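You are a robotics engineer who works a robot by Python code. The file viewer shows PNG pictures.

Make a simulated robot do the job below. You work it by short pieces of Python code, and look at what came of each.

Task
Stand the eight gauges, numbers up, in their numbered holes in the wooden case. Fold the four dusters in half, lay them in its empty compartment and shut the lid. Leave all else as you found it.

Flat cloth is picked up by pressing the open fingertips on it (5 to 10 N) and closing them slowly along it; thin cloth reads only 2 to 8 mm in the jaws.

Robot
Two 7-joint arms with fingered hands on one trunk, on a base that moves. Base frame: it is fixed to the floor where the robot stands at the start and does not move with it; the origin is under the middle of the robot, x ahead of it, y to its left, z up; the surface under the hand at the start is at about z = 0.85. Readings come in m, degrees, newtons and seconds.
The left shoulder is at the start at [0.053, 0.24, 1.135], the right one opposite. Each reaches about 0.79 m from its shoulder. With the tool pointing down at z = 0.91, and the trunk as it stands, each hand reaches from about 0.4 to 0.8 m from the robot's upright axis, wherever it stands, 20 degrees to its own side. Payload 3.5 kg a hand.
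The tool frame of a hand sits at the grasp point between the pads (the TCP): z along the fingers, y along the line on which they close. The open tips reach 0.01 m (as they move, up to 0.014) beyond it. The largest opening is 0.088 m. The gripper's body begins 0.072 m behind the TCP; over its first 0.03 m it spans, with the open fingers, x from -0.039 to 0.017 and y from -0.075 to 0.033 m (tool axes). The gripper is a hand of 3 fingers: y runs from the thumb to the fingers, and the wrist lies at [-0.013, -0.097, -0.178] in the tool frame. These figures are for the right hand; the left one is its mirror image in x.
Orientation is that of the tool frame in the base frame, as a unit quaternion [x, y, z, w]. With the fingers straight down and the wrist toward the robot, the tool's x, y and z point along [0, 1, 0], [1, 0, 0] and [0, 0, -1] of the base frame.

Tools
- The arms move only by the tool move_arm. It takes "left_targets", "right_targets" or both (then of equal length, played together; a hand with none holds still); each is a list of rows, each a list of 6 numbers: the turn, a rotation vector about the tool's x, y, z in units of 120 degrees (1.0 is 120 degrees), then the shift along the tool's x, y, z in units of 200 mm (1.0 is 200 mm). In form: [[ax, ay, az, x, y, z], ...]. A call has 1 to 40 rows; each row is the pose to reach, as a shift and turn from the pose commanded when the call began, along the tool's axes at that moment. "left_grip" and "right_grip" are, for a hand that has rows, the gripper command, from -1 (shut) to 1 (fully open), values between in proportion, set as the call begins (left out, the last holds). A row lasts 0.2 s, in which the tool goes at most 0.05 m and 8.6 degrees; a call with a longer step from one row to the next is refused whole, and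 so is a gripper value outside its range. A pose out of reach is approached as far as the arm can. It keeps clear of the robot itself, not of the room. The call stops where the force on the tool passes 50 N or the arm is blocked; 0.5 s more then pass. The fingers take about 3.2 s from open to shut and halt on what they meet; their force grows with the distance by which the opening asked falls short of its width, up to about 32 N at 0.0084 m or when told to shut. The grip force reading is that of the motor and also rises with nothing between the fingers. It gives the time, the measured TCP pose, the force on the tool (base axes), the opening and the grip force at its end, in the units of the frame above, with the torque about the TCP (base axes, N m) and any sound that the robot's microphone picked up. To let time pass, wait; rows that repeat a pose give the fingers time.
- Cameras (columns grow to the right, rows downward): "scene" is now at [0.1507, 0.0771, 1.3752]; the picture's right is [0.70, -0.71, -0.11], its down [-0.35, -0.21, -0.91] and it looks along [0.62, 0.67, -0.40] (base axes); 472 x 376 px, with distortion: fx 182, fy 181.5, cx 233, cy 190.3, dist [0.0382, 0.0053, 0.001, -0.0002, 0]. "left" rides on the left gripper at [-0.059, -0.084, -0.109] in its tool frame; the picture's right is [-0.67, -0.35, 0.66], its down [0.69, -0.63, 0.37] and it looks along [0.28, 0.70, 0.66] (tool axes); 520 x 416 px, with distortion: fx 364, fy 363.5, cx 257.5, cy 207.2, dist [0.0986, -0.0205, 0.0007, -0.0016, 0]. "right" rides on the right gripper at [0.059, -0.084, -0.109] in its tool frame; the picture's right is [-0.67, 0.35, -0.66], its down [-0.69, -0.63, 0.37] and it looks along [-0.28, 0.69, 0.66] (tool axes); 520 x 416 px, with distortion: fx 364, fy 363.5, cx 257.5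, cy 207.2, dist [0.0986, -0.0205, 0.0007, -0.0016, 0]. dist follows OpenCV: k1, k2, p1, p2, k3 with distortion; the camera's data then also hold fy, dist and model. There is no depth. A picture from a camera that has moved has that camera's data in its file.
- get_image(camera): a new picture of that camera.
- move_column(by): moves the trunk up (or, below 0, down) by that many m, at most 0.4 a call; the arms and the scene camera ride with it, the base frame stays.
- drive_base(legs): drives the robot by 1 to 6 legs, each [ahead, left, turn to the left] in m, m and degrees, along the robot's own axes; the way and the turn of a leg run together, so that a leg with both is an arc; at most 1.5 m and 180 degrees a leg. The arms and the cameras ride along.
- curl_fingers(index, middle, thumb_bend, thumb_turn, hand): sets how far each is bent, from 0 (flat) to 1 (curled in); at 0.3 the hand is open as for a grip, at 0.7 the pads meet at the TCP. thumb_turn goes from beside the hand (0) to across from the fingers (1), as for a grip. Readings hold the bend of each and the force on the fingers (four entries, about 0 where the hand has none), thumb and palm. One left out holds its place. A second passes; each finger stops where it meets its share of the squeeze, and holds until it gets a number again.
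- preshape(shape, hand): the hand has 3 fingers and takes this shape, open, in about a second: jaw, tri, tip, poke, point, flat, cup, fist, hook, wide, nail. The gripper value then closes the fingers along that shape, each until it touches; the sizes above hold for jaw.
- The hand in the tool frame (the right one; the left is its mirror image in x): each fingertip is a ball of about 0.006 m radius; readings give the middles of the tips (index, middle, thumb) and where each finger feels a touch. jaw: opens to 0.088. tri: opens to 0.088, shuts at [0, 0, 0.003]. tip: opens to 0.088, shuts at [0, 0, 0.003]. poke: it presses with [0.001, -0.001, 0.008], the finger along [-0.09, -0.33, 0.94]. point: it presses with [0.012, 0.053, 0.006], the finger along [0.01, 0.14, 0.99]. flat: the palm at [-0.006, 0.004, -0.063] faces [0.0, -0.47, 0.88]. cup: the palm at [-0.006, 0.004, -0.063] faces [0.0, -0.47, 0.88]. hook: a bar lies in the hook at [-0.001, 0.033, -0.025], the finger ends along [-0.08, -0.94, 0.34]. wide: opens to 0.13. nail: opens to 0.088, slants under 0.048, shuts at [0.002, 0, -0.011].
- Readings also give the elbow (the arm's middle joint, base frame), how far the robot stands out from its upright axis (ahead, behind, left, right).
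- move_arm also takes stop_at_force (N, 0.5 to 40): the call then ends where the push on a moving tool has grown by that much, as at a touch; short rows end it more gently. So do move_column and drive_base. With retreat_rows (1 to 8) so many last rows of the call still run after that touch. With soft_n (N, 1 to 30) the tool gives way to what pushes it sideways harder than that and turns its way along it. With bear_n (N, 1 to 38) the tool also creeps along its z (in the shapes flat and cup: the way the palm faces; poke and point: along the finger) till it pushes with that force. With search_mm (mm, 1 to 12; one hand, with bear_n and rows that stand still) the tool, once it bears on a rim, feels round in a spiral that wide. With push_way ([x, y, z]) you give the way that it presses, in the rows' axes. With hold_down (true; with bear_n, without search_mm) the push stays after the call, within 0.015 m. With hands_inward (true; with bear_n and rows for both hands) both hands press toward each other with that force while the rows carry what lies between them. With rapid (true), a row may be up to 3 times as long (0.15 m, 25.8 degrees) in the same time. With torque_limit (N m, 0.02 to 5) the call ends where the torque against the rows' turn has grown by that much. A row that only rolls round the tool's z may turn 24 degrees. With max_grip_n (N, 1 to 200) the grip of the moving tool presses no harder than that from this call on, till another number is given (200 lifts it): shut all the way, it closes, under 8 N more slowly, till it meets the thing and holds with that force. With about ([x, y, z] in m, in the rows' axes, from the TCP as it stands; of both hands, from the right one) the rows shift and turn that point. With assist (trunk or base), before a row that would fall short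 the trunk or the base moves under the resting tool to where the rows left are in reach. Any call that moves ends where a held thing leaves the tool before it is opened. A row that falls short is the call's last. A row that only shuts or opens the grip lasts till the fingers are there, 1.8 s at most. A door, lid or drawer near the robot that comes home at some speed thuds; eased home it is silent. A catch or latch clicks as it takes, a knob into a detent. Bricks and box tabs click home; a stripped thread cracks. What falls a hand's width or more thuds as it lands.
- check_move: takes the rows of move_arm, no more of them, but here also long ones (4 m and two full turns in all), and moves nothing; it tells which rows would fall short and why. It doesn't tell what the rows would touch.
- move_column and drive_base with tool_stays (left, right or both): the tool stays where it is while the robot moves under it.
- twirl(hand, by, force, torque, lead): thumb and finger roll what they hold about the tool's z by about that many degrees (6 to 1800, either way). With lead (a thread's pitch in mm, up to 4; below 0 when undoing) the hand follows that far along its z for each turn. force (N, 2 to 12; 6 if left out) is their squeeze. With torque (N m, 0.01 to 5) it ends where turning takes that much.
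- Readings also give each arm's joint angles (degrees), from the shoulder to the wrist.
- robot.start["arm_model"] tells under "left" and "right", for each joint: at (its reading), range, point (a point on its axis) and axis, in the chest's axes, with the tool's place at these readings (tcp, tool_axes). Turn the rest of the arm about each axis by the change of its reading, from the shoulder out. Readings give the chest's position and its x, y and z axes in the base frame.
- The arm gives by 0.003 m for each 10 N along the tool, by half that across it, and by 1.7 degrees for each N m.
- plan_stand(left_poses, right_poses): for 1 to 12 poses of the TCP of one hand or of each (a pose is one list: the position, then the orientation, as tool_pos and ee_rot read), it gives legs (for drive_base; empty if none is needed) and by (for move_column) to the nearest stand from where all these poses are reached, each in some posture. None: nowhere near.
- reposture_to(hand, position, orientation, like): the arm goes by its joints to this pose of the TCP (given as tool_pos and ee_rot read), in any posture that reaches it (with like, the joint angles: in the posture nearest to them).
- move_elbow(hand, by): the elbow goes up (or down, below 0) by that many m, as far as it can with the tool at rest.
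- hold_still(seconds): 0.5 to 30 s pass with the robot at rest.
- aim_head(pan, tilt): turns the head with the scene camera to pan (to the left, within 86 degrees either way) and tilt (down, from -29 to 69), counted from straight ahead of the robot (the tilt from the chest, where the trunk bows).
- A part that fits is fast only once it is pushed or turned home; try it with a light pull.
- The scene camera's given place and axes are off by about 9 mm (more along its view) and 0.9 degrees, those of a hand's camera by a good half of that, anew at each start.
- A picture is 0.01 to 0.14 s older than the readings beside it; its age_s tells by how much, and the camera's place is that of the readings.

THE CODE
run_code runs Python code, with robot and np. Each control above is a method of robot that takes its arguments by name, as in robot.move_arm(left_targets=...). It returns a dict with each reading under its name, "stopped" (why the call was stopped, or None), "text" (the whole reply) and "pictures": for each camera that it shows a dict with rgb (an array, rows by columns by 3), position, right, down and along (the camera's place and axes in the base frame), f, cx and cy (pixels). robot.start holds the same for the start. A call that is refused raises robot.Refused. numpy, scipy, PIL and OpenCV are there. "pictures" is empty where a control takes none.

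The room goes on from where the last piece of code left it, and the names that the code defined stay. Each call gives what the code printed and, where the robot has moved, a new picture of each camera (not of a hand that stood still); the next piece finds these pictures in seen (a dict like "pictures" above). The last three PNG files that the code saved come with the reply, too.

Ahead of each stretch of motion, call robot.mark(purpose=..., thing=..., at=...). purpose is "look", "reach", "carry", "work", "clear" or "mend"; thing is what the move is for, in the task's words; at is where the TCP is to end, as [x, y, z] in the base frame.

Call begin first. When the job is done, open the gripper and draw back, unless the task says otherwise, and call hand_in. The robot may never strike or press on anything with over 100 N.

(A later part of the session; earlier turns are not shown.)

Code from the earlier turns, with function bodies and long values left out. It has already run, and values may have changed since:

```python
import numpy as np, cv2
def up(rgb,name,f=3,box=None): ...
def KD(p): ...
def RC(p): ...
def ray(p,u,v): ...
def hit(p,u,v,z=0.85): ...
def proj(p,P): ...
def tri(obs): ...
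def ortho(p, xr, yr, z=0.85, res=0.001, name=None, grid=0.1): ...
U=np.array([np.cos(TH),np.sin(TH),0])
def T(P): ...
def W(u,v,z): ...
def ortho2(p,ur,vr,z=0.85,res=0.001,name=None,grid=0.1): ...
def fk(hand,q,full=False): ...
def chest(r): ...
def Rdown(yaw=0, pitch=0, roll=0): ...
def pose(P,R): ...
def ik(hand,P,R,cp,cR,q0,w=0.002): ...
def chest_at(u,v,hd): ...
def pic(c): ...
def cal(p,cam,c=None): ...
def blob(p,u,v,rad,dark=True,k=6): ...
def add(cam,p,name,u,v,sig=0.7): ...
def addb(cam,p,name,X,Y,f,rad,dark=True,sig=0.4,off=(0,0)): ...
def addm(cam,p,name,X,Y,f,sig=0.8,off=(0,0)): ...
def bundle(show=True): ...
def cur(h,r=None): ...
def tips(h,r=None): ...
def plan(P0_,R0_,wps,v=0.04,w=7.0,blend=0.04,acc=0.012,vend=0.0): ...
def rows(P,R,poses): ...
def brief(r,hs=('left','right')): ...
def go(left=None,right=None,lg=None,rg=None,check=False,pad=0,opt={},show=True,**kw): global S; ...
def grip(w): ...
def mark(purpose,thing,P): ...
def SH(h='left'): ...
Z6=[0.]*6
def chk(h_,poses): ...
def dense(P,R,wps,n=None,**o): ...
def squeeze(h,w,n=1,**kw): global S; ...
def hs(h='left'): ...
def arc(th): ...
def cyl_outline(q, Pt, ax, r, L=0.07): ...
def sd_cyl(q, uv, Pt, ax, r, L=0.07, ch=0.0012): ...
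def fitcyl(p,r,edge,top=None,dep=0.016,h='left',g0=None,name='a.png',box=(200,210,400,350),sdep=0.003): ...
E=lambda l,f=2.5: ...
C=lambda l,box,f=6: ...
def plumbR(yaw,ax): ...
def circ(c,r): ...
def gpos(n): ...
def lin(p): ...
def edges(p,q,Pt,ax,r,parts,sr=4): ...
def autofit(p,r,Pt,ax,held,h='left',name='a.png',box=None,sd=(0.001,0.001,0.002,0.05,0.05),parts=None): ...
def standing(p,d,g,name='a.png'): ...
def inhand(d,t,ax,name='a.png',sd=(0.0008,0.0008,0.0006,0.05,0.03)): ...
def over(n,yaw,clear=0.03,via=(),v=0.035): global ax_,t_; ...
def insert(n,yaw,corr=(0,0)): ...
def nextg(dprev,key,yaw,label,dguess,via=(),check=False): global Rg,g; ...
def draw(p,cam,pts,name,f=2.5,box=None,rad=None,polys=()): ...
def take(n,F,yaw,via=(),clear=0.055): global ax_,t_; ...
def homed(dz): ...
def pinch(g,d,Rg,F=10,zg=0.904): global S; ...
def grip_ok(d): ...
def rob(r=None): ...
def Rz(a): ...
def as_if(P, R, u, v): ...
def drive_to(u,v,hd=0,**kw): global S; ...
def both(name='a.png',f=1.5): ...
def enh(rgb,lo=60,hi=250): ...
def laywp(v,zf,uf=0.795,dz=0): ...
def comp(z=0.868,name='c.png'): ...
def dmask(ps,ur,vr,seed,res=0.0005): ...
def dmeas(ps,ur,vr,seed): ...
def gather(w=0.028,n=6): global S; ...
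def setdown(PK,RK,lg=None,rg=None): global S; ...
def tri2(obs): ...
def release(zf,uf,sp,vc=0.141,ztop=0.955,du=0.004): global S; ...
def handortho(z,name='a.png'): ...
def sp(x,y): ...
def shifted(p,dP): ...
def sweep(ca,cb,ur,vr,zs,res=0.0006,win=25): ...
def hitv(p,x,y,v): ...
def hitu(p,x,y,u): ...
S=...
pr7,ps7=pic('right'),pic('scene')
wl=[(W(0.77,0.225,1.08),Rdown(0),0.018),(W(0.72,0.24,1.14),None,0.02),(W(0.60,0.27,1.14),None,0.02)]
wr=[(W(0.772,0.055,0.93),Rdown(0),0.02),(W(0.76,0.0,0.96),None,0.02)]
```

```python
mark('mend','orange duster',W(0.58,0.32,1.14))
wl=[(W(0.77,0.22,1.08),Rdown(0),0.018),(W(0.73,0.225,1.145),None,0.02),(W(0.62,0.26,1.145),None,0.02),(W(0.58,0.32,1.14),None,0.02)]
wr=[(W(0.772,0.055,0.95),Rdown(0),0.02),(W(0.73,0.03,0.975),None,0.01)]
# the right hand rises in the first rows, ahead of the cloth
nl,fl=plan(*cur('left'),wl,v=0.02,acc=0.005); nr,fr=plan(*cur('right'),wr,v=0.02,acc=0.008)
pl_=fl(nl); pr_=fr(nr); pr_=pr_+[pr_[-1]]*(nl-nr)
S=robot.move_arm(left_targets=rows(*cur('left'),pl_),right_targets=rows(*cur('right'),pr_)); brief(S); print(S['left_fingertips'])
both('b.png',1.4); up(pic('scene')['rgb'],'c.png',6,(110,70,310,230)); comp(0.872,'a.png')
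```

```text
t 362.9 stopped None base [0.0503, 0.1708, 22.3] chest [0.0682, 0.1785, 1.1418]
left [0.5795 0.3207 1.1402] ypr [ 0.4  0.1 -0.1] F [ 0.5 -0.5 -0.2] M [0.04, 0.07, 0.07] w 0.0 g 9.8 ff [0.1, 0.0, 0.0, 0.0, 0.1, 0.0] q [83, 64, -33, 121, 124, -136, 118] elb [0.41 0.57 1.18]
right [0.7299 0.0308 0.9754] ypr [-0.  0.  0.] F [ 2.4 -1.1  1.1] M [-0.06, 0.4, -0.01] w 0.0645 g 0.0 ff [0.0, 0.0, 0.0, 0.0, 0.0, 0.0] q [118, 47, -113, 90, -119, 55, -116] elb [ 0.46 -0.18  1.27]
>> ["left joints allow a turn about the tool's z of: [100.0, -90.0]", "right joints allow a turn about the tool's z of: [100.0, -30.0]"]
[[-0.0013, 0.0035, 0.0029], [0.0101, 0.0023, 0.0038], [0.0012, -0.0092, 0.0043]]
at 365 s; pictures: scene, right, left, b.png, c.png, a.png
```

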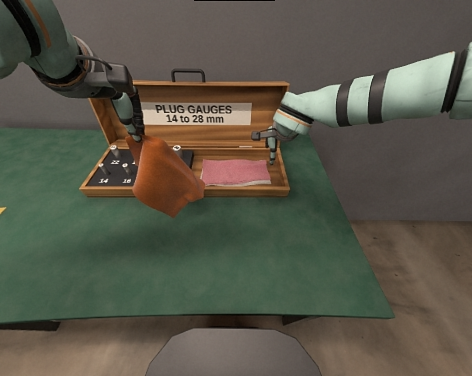

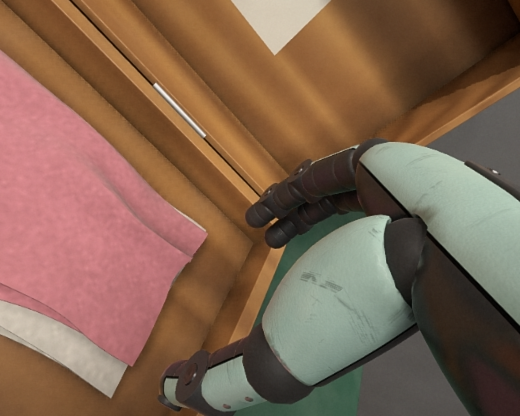

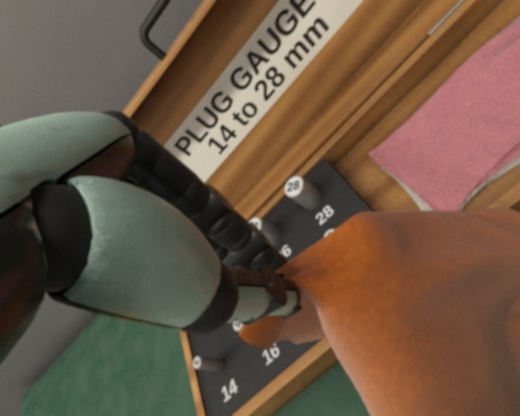

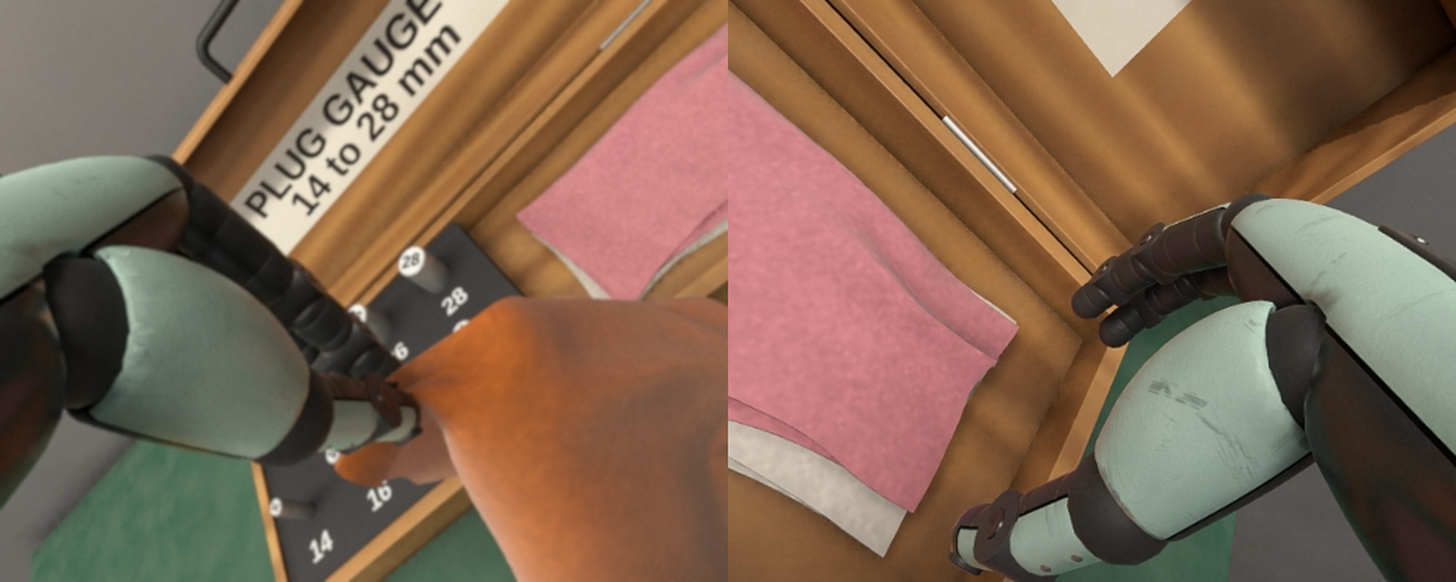

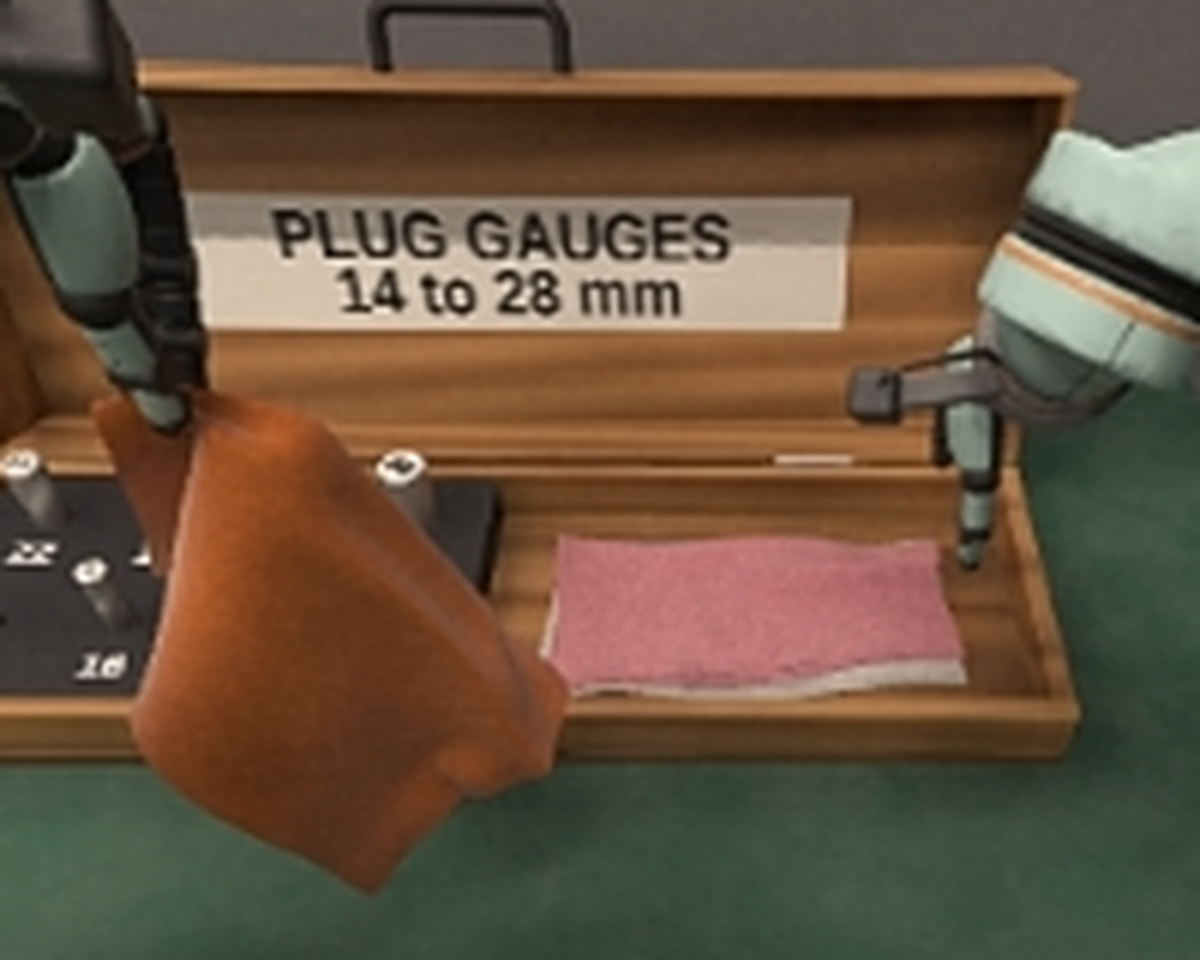

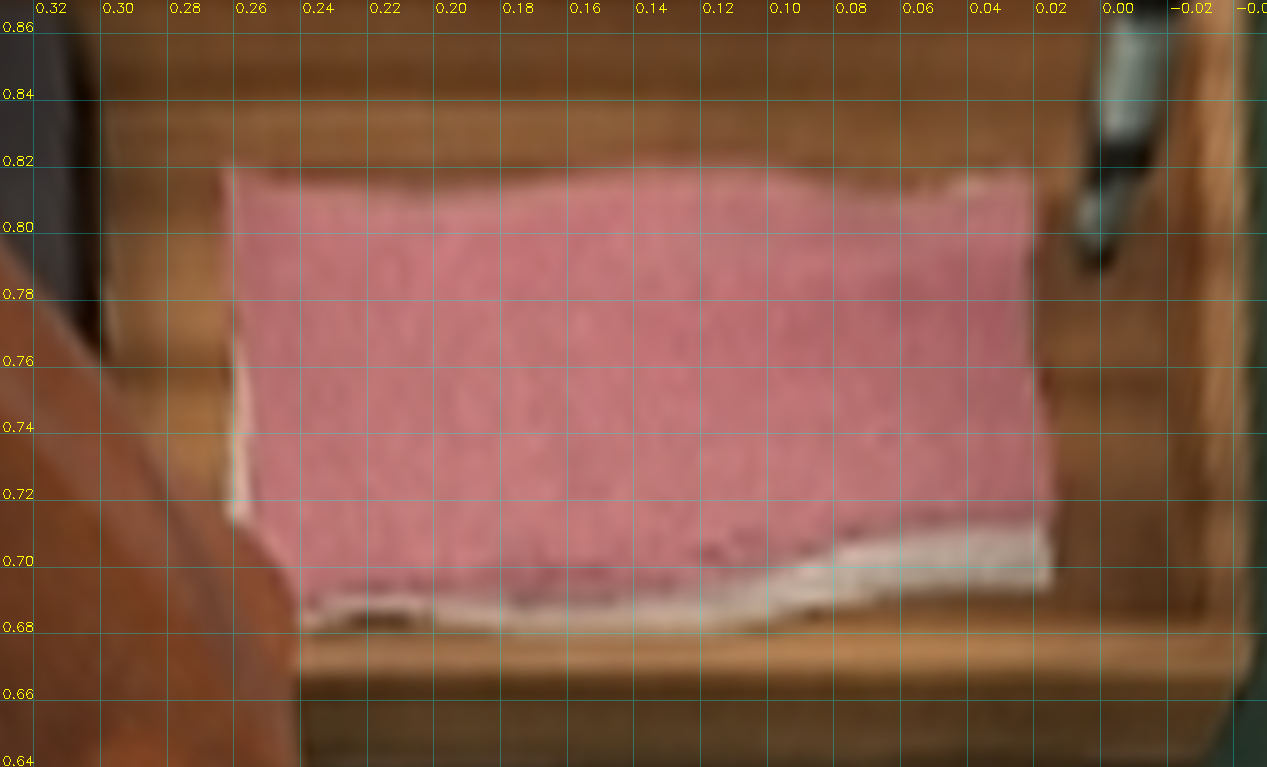

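```python
mark('mend','pink duster',W(0.728,0.055,0.876))
go(right=[(W(0.748,0.055,0.905),Rdown(0),0.025),(W(0.749,0.055,0.879),None,0.008)],rg=grip(0.018),opt=dict(v=0.025,acc=0.006,blend=0.015),pad=1,show=False)
S=robot.move_arm(right_targets=[Z6]*3,bear_n=6); brief(S,['right'])
a0=ortho2(cal(pic('right'),'right'),(0.65,0.85),(-0.01,0.2),z=0.868,res=0.0004,grid=0.02)
P,R=cur('right')
S=robot.move_arm(right_targets=rows(P,R,[(P-U*d,R) for d in [0.001,0.004,0.008,0.012,0.016,0.019,0.020]]),bear_n=6); brief(S,['right'])
a1=ortho2(cal(pic('right'),'right'),(0.65,0.85),(-0.01,0.2),z=0.868,res=0.0004,grid=0.02)
up(np.hstack([a0,a1]),'b.png',1.3); comp(0.872,'a.png')
```

```text
t 368.4 stopped None base [0.0503, 0.1708, 22.3] chest [0.0678, 0.1785, 1.1419]
right [0.7488 0.0549 0.8747] ypr [-0.  -0.1  0.1] F [3.1 0.  4.9] M [-0.05, 0.22, -0.09] w 0.0195 g 0.2 ff [0.0, 0.1, 0.0, 0.1, 0.0, 0.0] q [106, 36, -114, 79, -127, 50, -108] elb [ 0.48 -0.14  1.2 ]
>> ["right joints allow a turn about the tool's z of: [70.0, -30.0]"]
t 370.5 stopped None base [0.0503, 0.1708, 22.3] chest [0.0681, 0.1785, 1.1418]
right [0.7302 0.0547 0.8748] ypr [-0.  -0.1  0.1] F [ 4.1 -0.5  6.1] M [0.06, 0.03, -0.21] w 0.0192 g 0.0 ff [0.1, 0.0, 0.1, 0.1, 0.1, 0.1] q [107, 38, -115, 85, -131, 52, -103] elb [ 0.48 -0.15  1.21]
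>> ["right joints allow a turn about the tool's z of: [80.0, -30.0]"]
at 371 s; pictures: scene, right, b.png, a.png
```

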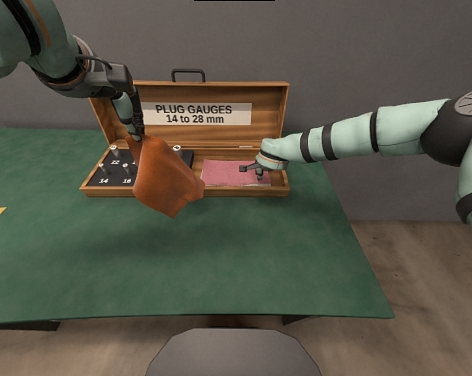

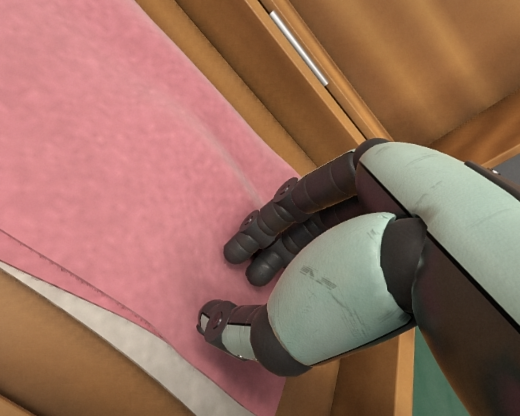

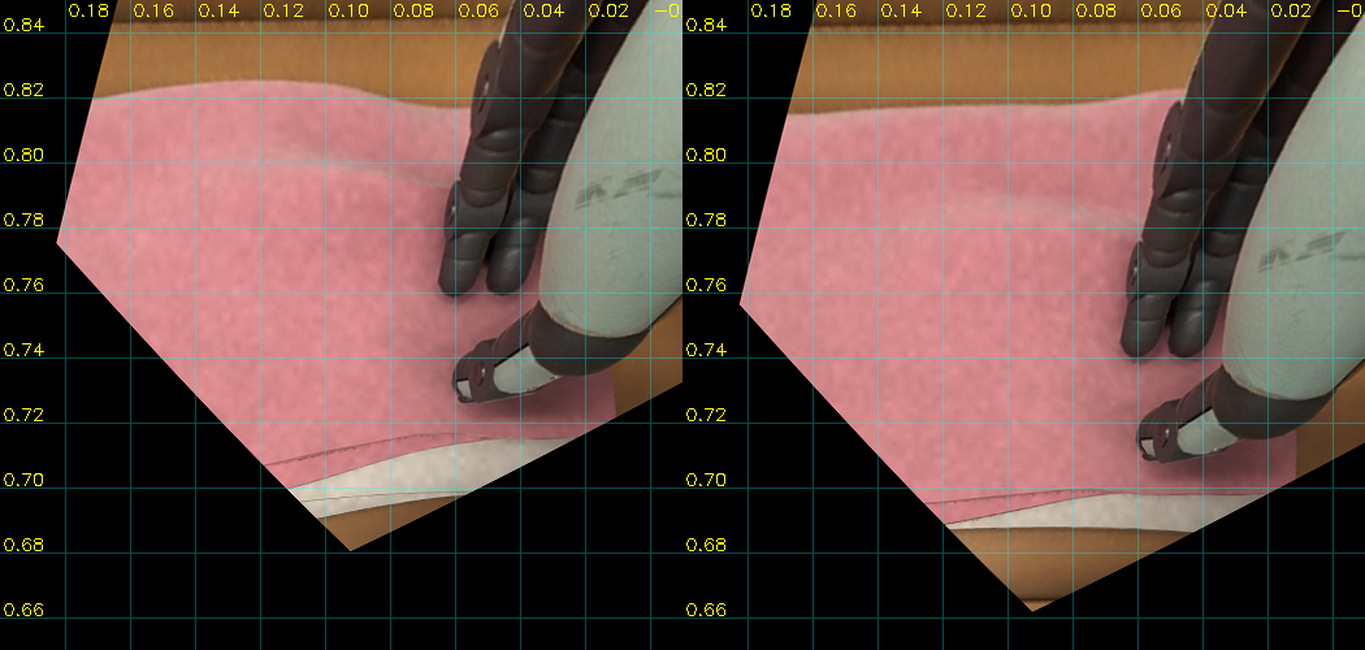

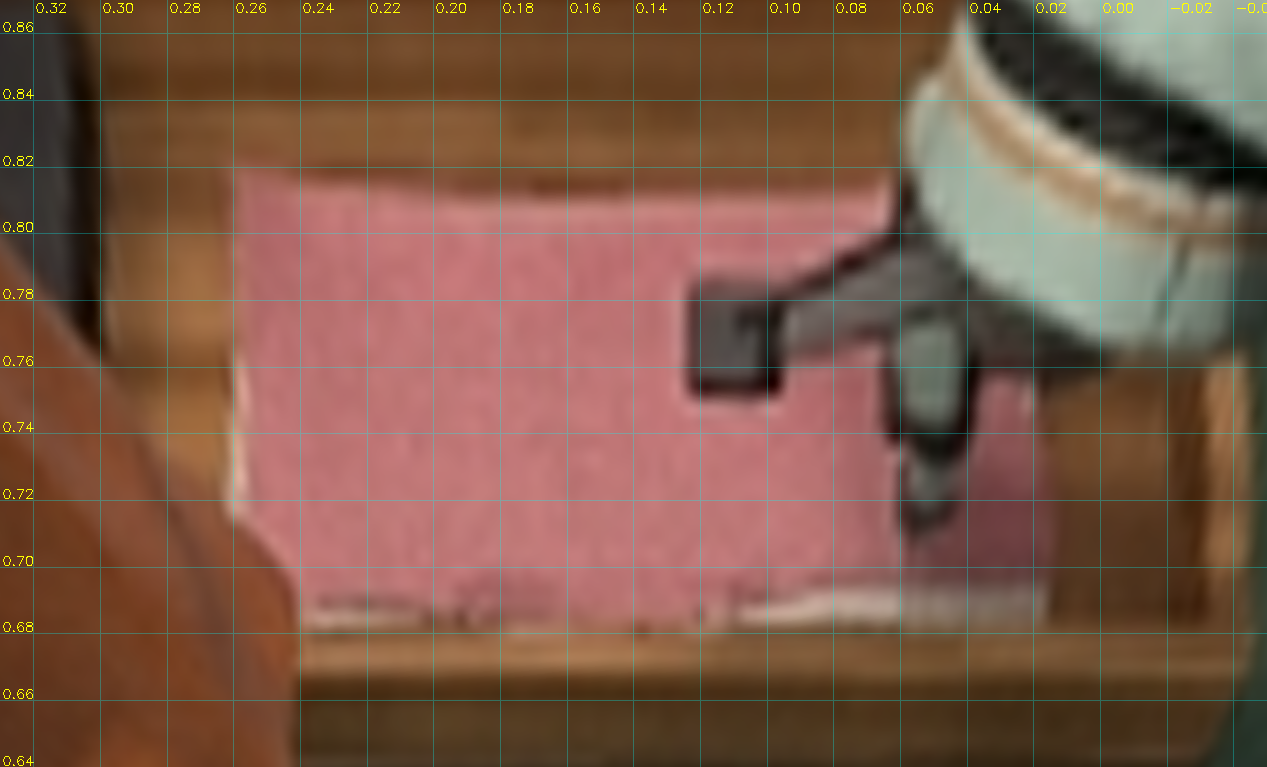

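```python
ps8=pic('scene'); cs8=cal(ps8,'scene'); Pp,_=cur('left')
def sph(p,x,y,C,r):
    d=ray(p,x,y); o=np.array(p['position']); b=(C-o)@d; q=b*b-((C-o)@(C-o)-r*r)
    return None if q<0 else [np.round(T(o+d*(b+s*np.sqrt(q))),3).tolist() for s in(-1,1)]
for nm,px,r in(('near right corner',(375,890),0.245),('notch',(460,795),0.222),('lobe1',(550,770),0.218),('lobe2',(568,690),0.218),('cone left',(135,720),0.125),('left corner',(155,575),0.115)):
    print(nm,sph(cs8,110+px[0]/6-.5,70+px[1]/6-.5,Pp,r))
up((ps8['rgb']/255.)**0.7*255,'a.png',11,(115,120,220,225))
```

```text
near right corner [[0.37, 0.201, 1.183], [0.538, 0.311, 0.899]]
notch [[0.399, 0.195, 1.17], [0.575, 0.274, 0.924]]
lobe1 [[0.413, 0.181, 1.159], [0.576, 0.23, 0.943]]
lobe2 [[0.42, 0.176, 1.176], [0.619, 0.226, 0.949]]
cone left [[0.458, 0.299, 1.119], [0.529, 0.36, 1.034]]
left corner [[0.472, 0.283, 1.157], [0.597, 0.374, 1.041]]
at 371 s; pictures: a.png
```

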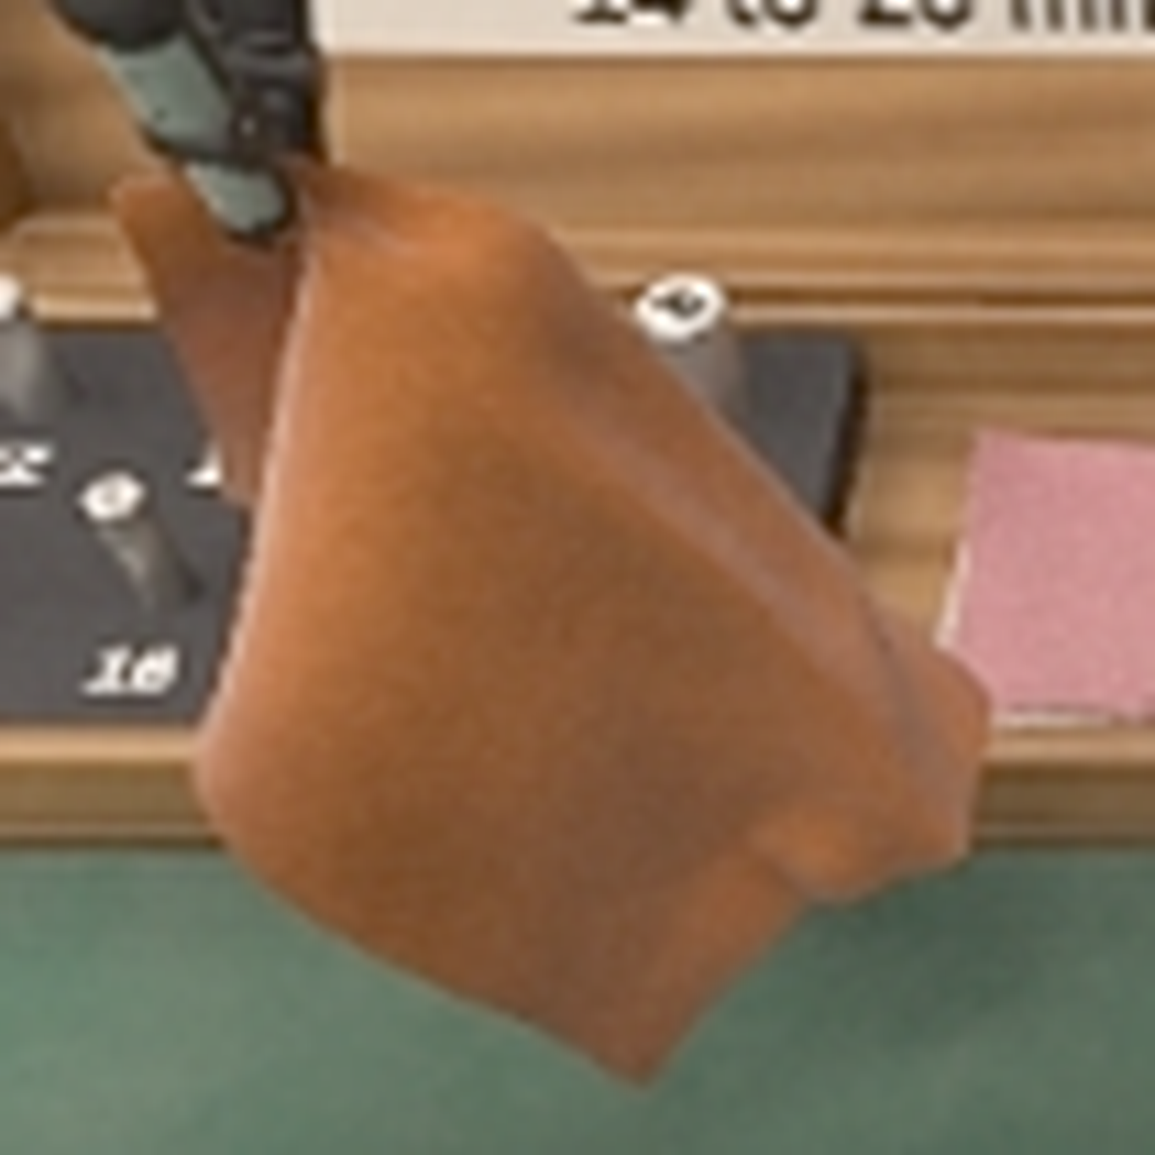

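```python
ST=(0.066,0.19)
aL=as_if(W(0.495,0.225,1.12),Rdown(0),*ST); aR=as_if(W(0.51,0.03,1.0),Rdown(0),*ST)
print(T(aL[0]),T(aR[0]))
wl=[aL]; wr=[(W(0.729,0.055,0.94),Rdown(0),0.02),(W(0.64,0.0,0.98),None),aR]
go(left=wl,right=wr,opt=dict(v=0.025,acc=0.005),check=True)
print(chk('left',[aL]+[as_if(W(0.495,v,z),Rdown(0),*ST) for v,z in((0.25,1.085),(0.35,1.04),(0.41,0.98),(0.43,0.90))]))
print(chk('right',[(W(0.729,0.055,0.94),Rdown(0)),aR]+[as_if(W(0.50,v,z),Rdown(0),*ST) for v,z in((0.15,1.0),(0.24,0.95),(0.24,0.87))]))
```

```text
[0.54034916 0.17393918 1.12      ] [ 0.55534916 -0.02106082  1.        ]
16 rows every row is in reach
left fingertips at the last pose, as now bent (base frame): [[0.437, 0.365, 1.117], [0.432, 0.375, 1.116], [0.425, 0.363, 1.116]]
right fingertips at the last pose, as now bent (base frame): [[0.533, 0.201, 0.994], [0.539, 0.188, 0.994], [0.507, 0.185, 0.995]]
every row is in reach
every row is in reach
at 371 s; pictures: scene
```

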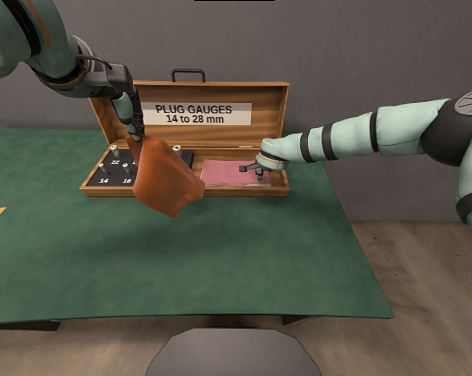

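```python
mark('mend','orange duster',W(0.495,0.35,1.04))
go(left=wl,right=wr,opt=dict(v=0.025,acc=0.005))
drive_to(*ST); brief(S)
both('b.png',1.4); up((pic('scene')['rgb']/255.)**0.75*255,'a.png',5,(110,90,350,300))
```

```text
t 374.9 stopped None base [0.0503, 0.1708, 22.3] chest [0.0678, 0.177, 1.1431]
left [0.5398 0.1731 1.1203] ypr [-0.   0.3  0. ] F [-0.1  1.3  0.2] M [-0.07, 0.17, -0.18] w 0.0 g 9.9 ff [0.0, 0.0, 0.0, 0.0, 0.0, 0.1] q [103, 45, -55, 120, 124, -136, 142] elb [0.47 0.46 1.23]
right [ 0.5543 -0.0218  0.9969] ypr [-0.   0.1  0.1] F [-0.2 -0.3 -0.6] M [0.01, 0.0, -0.24] w 0.0187 g 0.0 ff [0.1, 0.1, 0.0, 0.0, 0.1, 0.0] q [130, 70, -119, 136, -138, 68, -97] elb [ 0.38 -0.27  1.32]
>> ["left joints allow a turn about the tool's z of: [120.0, -70.0]", "right joints allow a turn about the tool's z of: [300.0, -40.0]"]
base [0.065 0.188 0.   ] -0.1 None
t 376.6 stopped None base [-0.0112, 0.1986, 22.2] chest [0.0036, 0.2078, 1.1431]
left [0.4925 0.2261 1.1206] ypr [-0.   0.1 -0.1] F [-0.8  0.7  0.6] M [-0.05, 0.02, -0.14] w 0.0 g 10.3 ff [0.0, 0.0, 0.0, 0.1, 0.1, 0.0] q [103, 45, -55, 120, 124, -136, 142] elb [0.42 0.51 1.23]
right [0.5073 0.031  0.9975] ypr [-0.  0.  0.] F [ 0.  -1.3 -1.7] M [0.19, -0.14, -0.12] w 0.0187 g 0.0 ff [0.0, 0.0, 0.0, 0.0, 0.1, 0.1] q [130, 69, -119, 136, -138, 68, -97] elb [ 0.33 -0.22  1.32]
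at 378 s; pictures: scene, right, left, b.png, a.png
```

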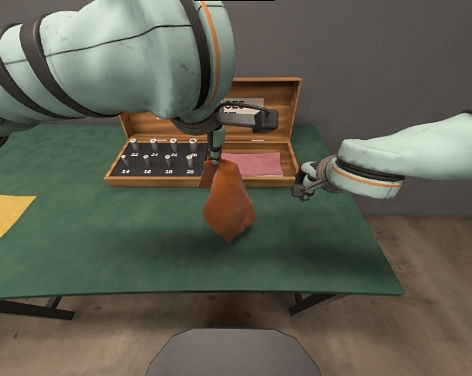

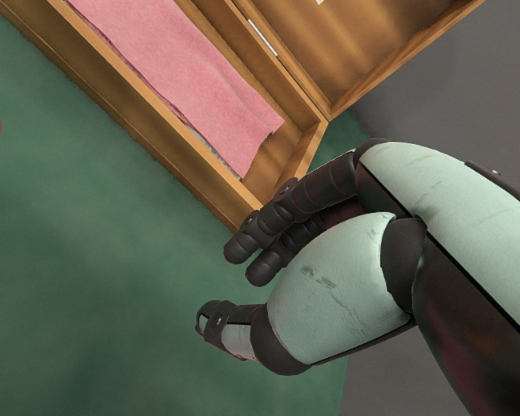

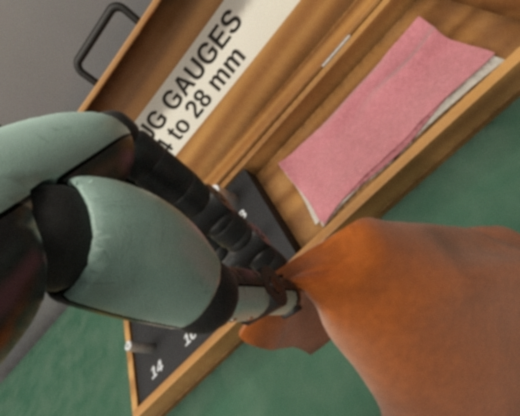

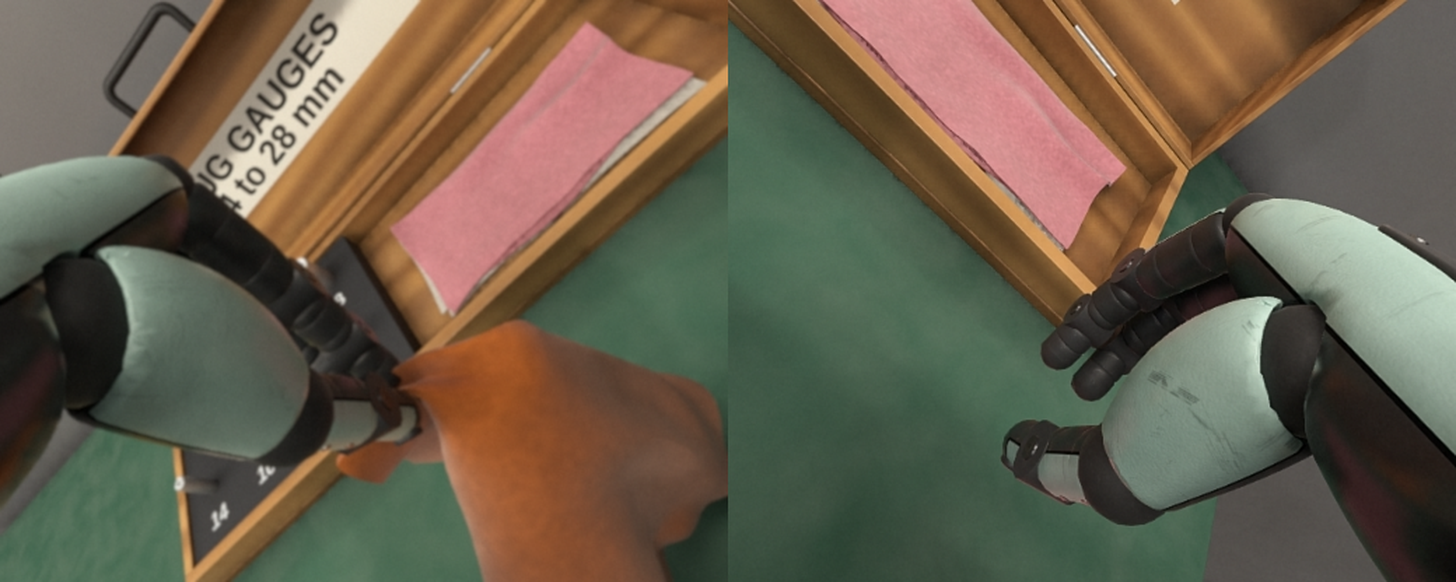

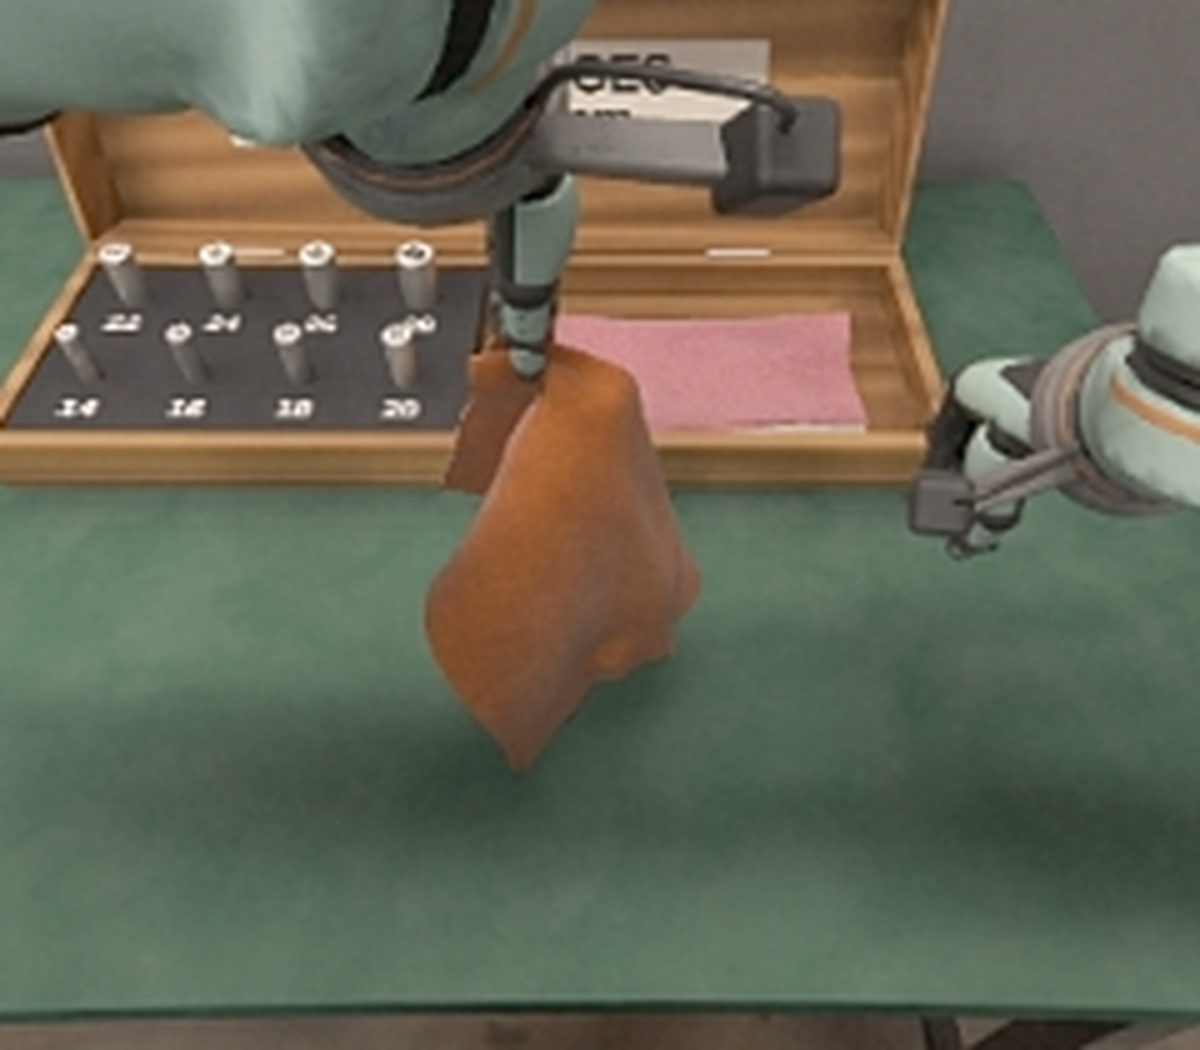

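```python
go(left=[(W(0.495,0.228,1.085),Rdown(0),0.012),(W(0.495,0.255,1.055),None,0.012),(W(0.495,0.31,1.025),None,0.012)],right=[(W(0.505,0.10,0.995),Rdown(0))],rg=grip(0.07),opt=dict(v=0.012,acc=0.004,blend=0.02))
both('b.png',1.4); up((pic('scene')['rgb']/255.)**0.75*255,'a.png',6,(130,130,330,290))
```

```text
t 384.5 stopped None base [-0.0109, 0.1985, 22.2] chest [0.0053, 0.2078, 1.143]
left [0.4961 0.3094 1.0244] ypr [-0.   0.2 -0. ] F [-0.2 -0.4 -0.2] M [0.08, -0.13, 0.04] w 0.0 g 10.3 ff [0.0, 0.0, 0.1, 0.1, 0.0, 0.0] q [77, 56, -48, 135, 106, -131, 132] elb [0.39 0.6  1.13]
right [0.506  0.0991 0.995 ] ypr [-0.  0.  0.] F [ 0.9 -0.1 -0.3] M [-0.04, 0.08, -0.15] w 0.0697 g 0.0 ff [0.1, 0.1, 0.0, 0.0, 0.0, 0.0] q [129, 55, -112, 131, -136, 73, -90] elb [ 0.37 -0.15  1.33]
>> ["left joints allow a turn about the tool's z of: [130.0, -90.0]", "right joints allow a turn about the tool's z of: [290.0, -50.0]"]
at 385 s; pictures: scene, right, left, b.png, a.png
```

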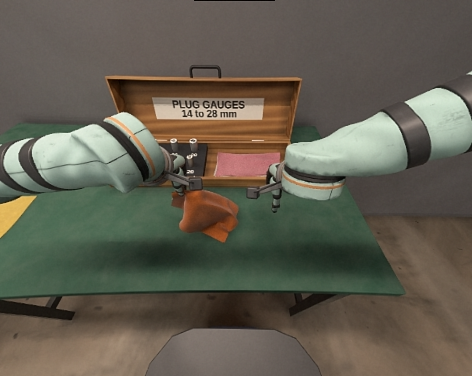

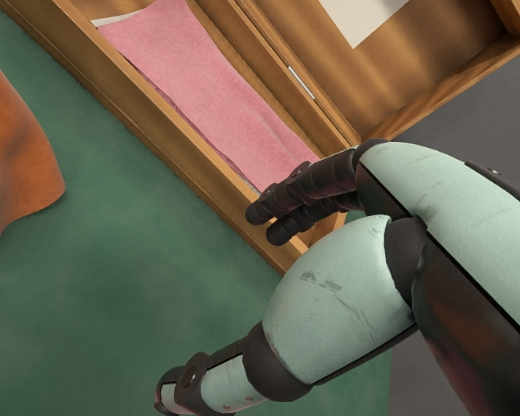

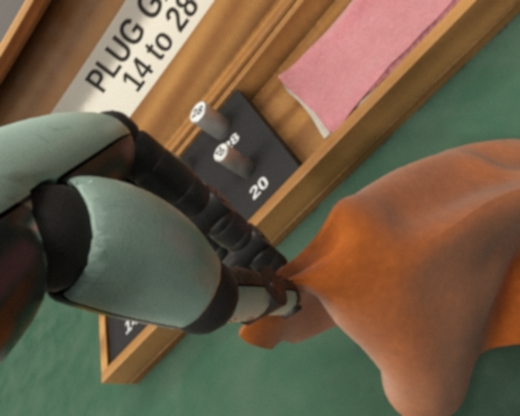

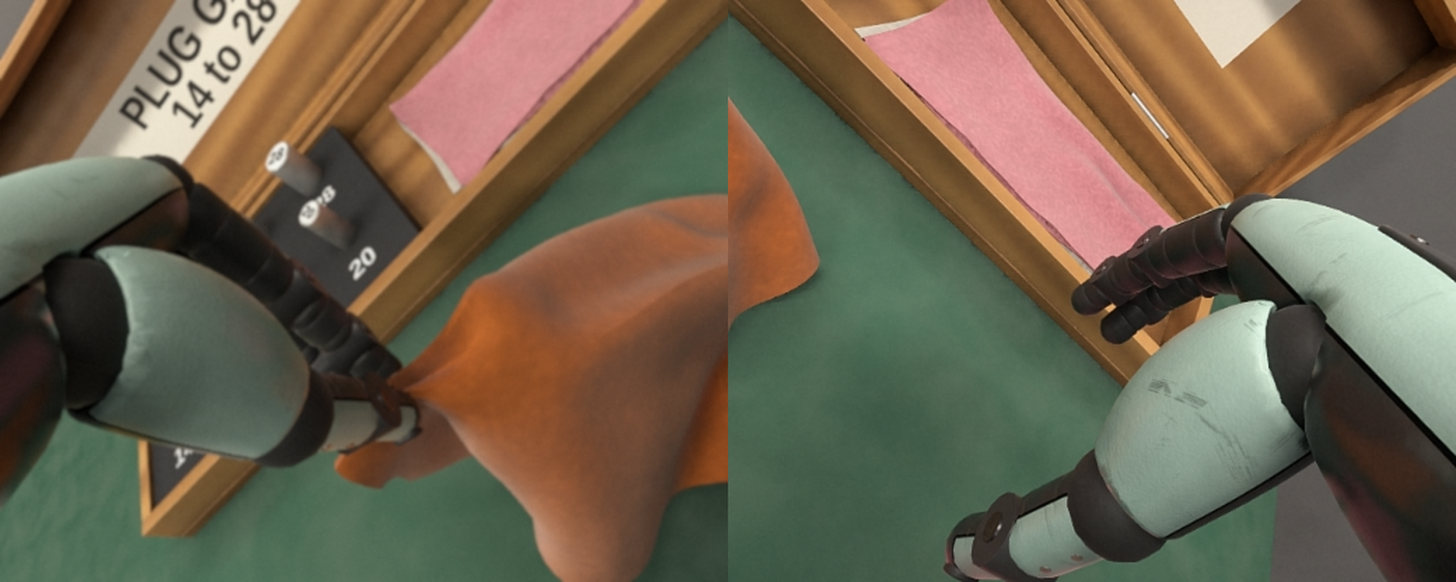

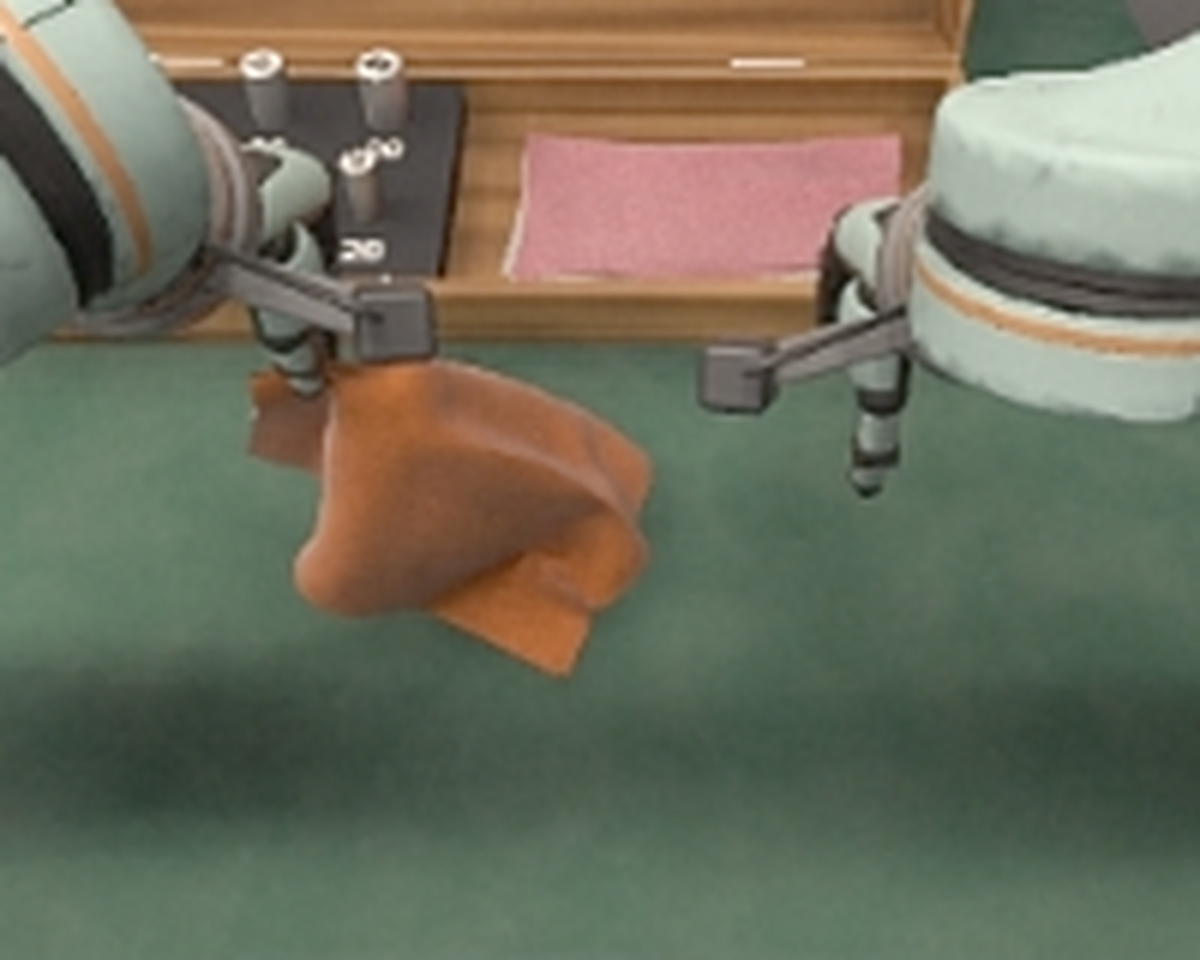

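```python
pl9,pr9,ps9=pic('left'),pic('right'),pic('scene'); cl9,cr9,cs9=cal(pl9,'left'),cal(pr9,'right'),cal(ps9,'scene')
s6=lambda x,y:(130+x/6-.5,130+y/6-.5)
print('corner',np.round(T(hit(cs9,*s6(565,678),0.852)),3),'edge',np.round(T(hit(cs9,*s6(590,612),0.852)),3),'front edge',np.round(T(hit(cs9,*s6(430,608),0.852)),3))
X,e=tri([(cr9,65,188),(cs9,*s6(655,472))]); print('lobe2',np.round(T(X),3),e)
X,e=tri([(cr9,6,226),(cs9,*s6(637,520))]); print('valley',np.round(T(X),3),e)
X,e=tri([(cl9,345,196),(cs9,*s6(440,365))]); print('knee',np.round(T(X),3),e)
up((ps9['rgb']/255.)**0.7*255,'a.png',14,(165,180,250,250)); up((pr9['rgb']/255.)**0.7*255,'b.png',5,(0,50,130,260))
```

```text
corner [0.443 0.219 0.852] edge [0.477 0.208 0.852] front edge [0.478 0.286 0.852]
lobe2 [0.567 0.179 0.847] [array([-0.9,  7.1]), array([-0.9, -1.2])]
valley [0.521 0.185 0.863] [array([-0.5, -1.6]), array([0.3, 0.2])]
knee [0.568 0.282 0.932] [array([1., 2.]), array([ 0.2, -0.5])]
at 385 s; pictures: a.png, b.png
```

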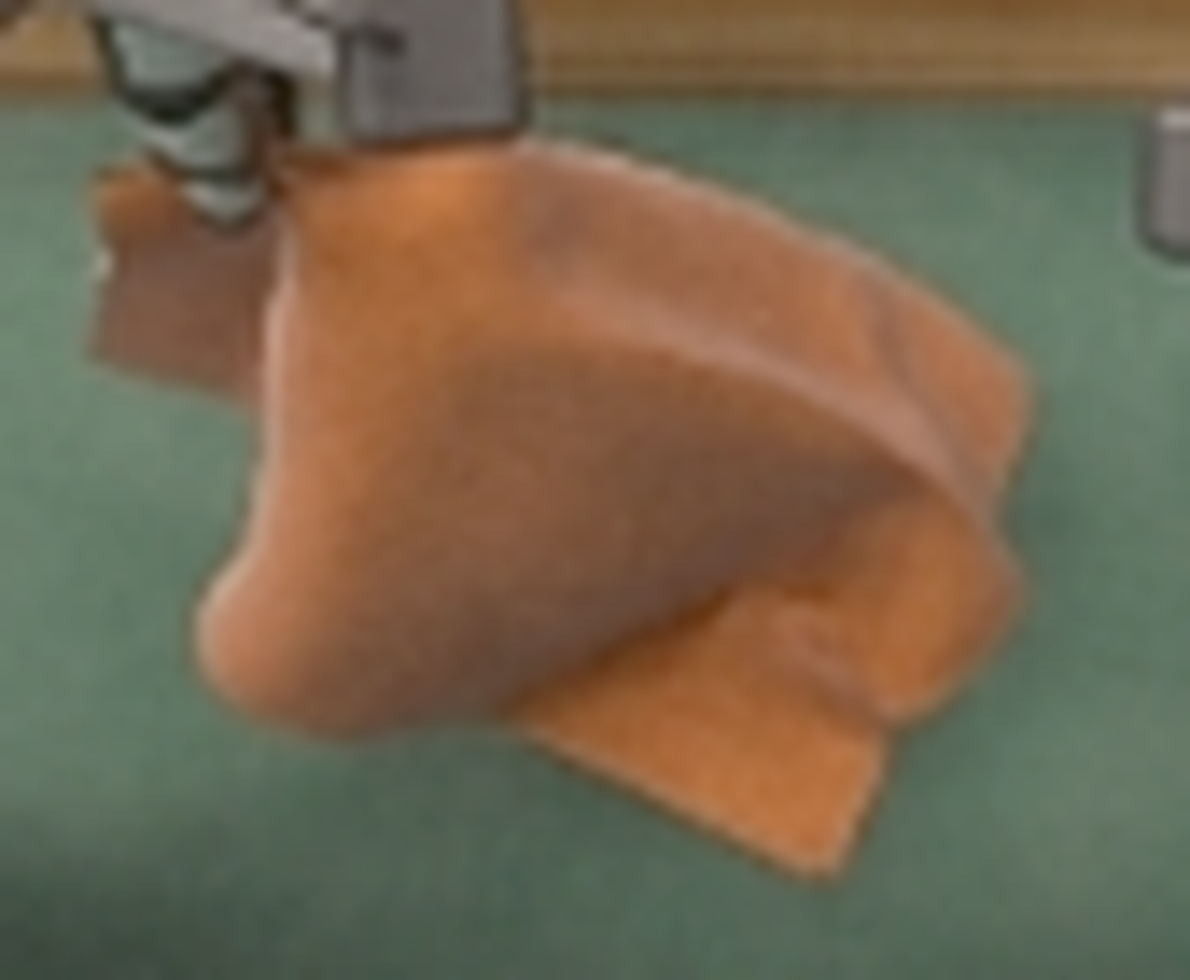

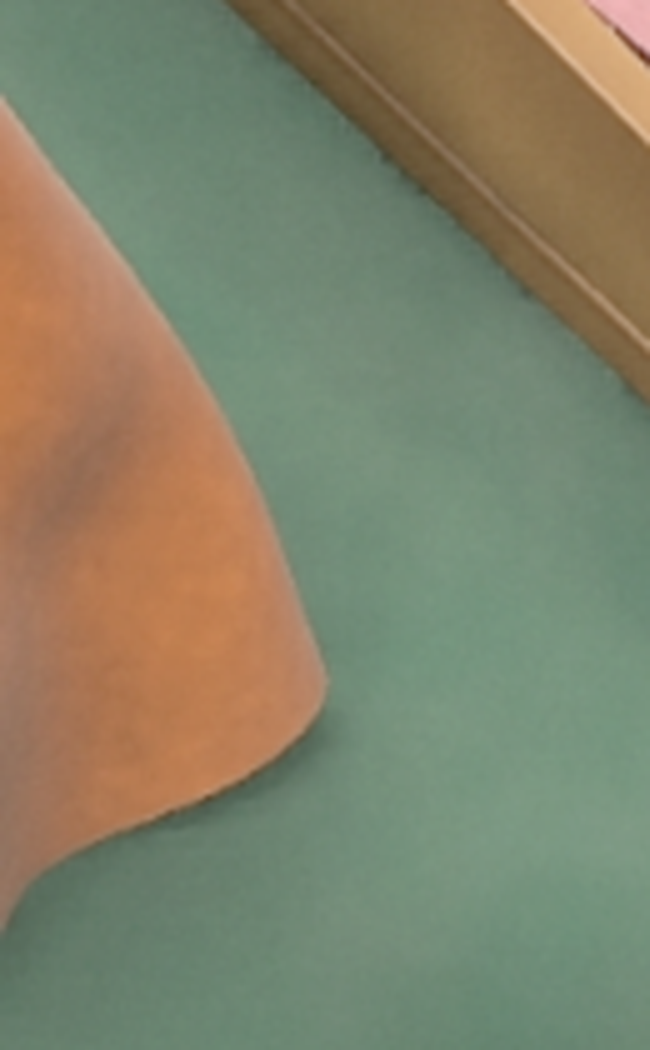

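```python
RR=Rdown(0,0,28)
wl=[(W(0.495,0.295,1.08),Rdown(0),0.018),(W(0.495,0.295,1.135),None,0.015)]; wr=[(W(0.51,0.165,0.975),RR)]
go(left=wl,right=wr,opt=dict(v=0.018,acc=0.004),check=True)
print(chk('right',[(W(0.51,0.165,0.975),RR),(W(0.51,0.25,0.965),RR)]))
```

```text
11 rows every row is in reach
left fingertips at the last pose, as now bent (base frame): [[0.349, 0.461, 1.132], [0.344, 0.47, 1.131], [0.337, 0.458, 1.131]]
right fingertips at the last pose, as now bent (base frame): [[0.444, 0.367, 0.973], [0.449, 0.354, 0.967], [0.37, 0.331, 0.973]]
every row is in reach
at 385 s; pictures: scene
```

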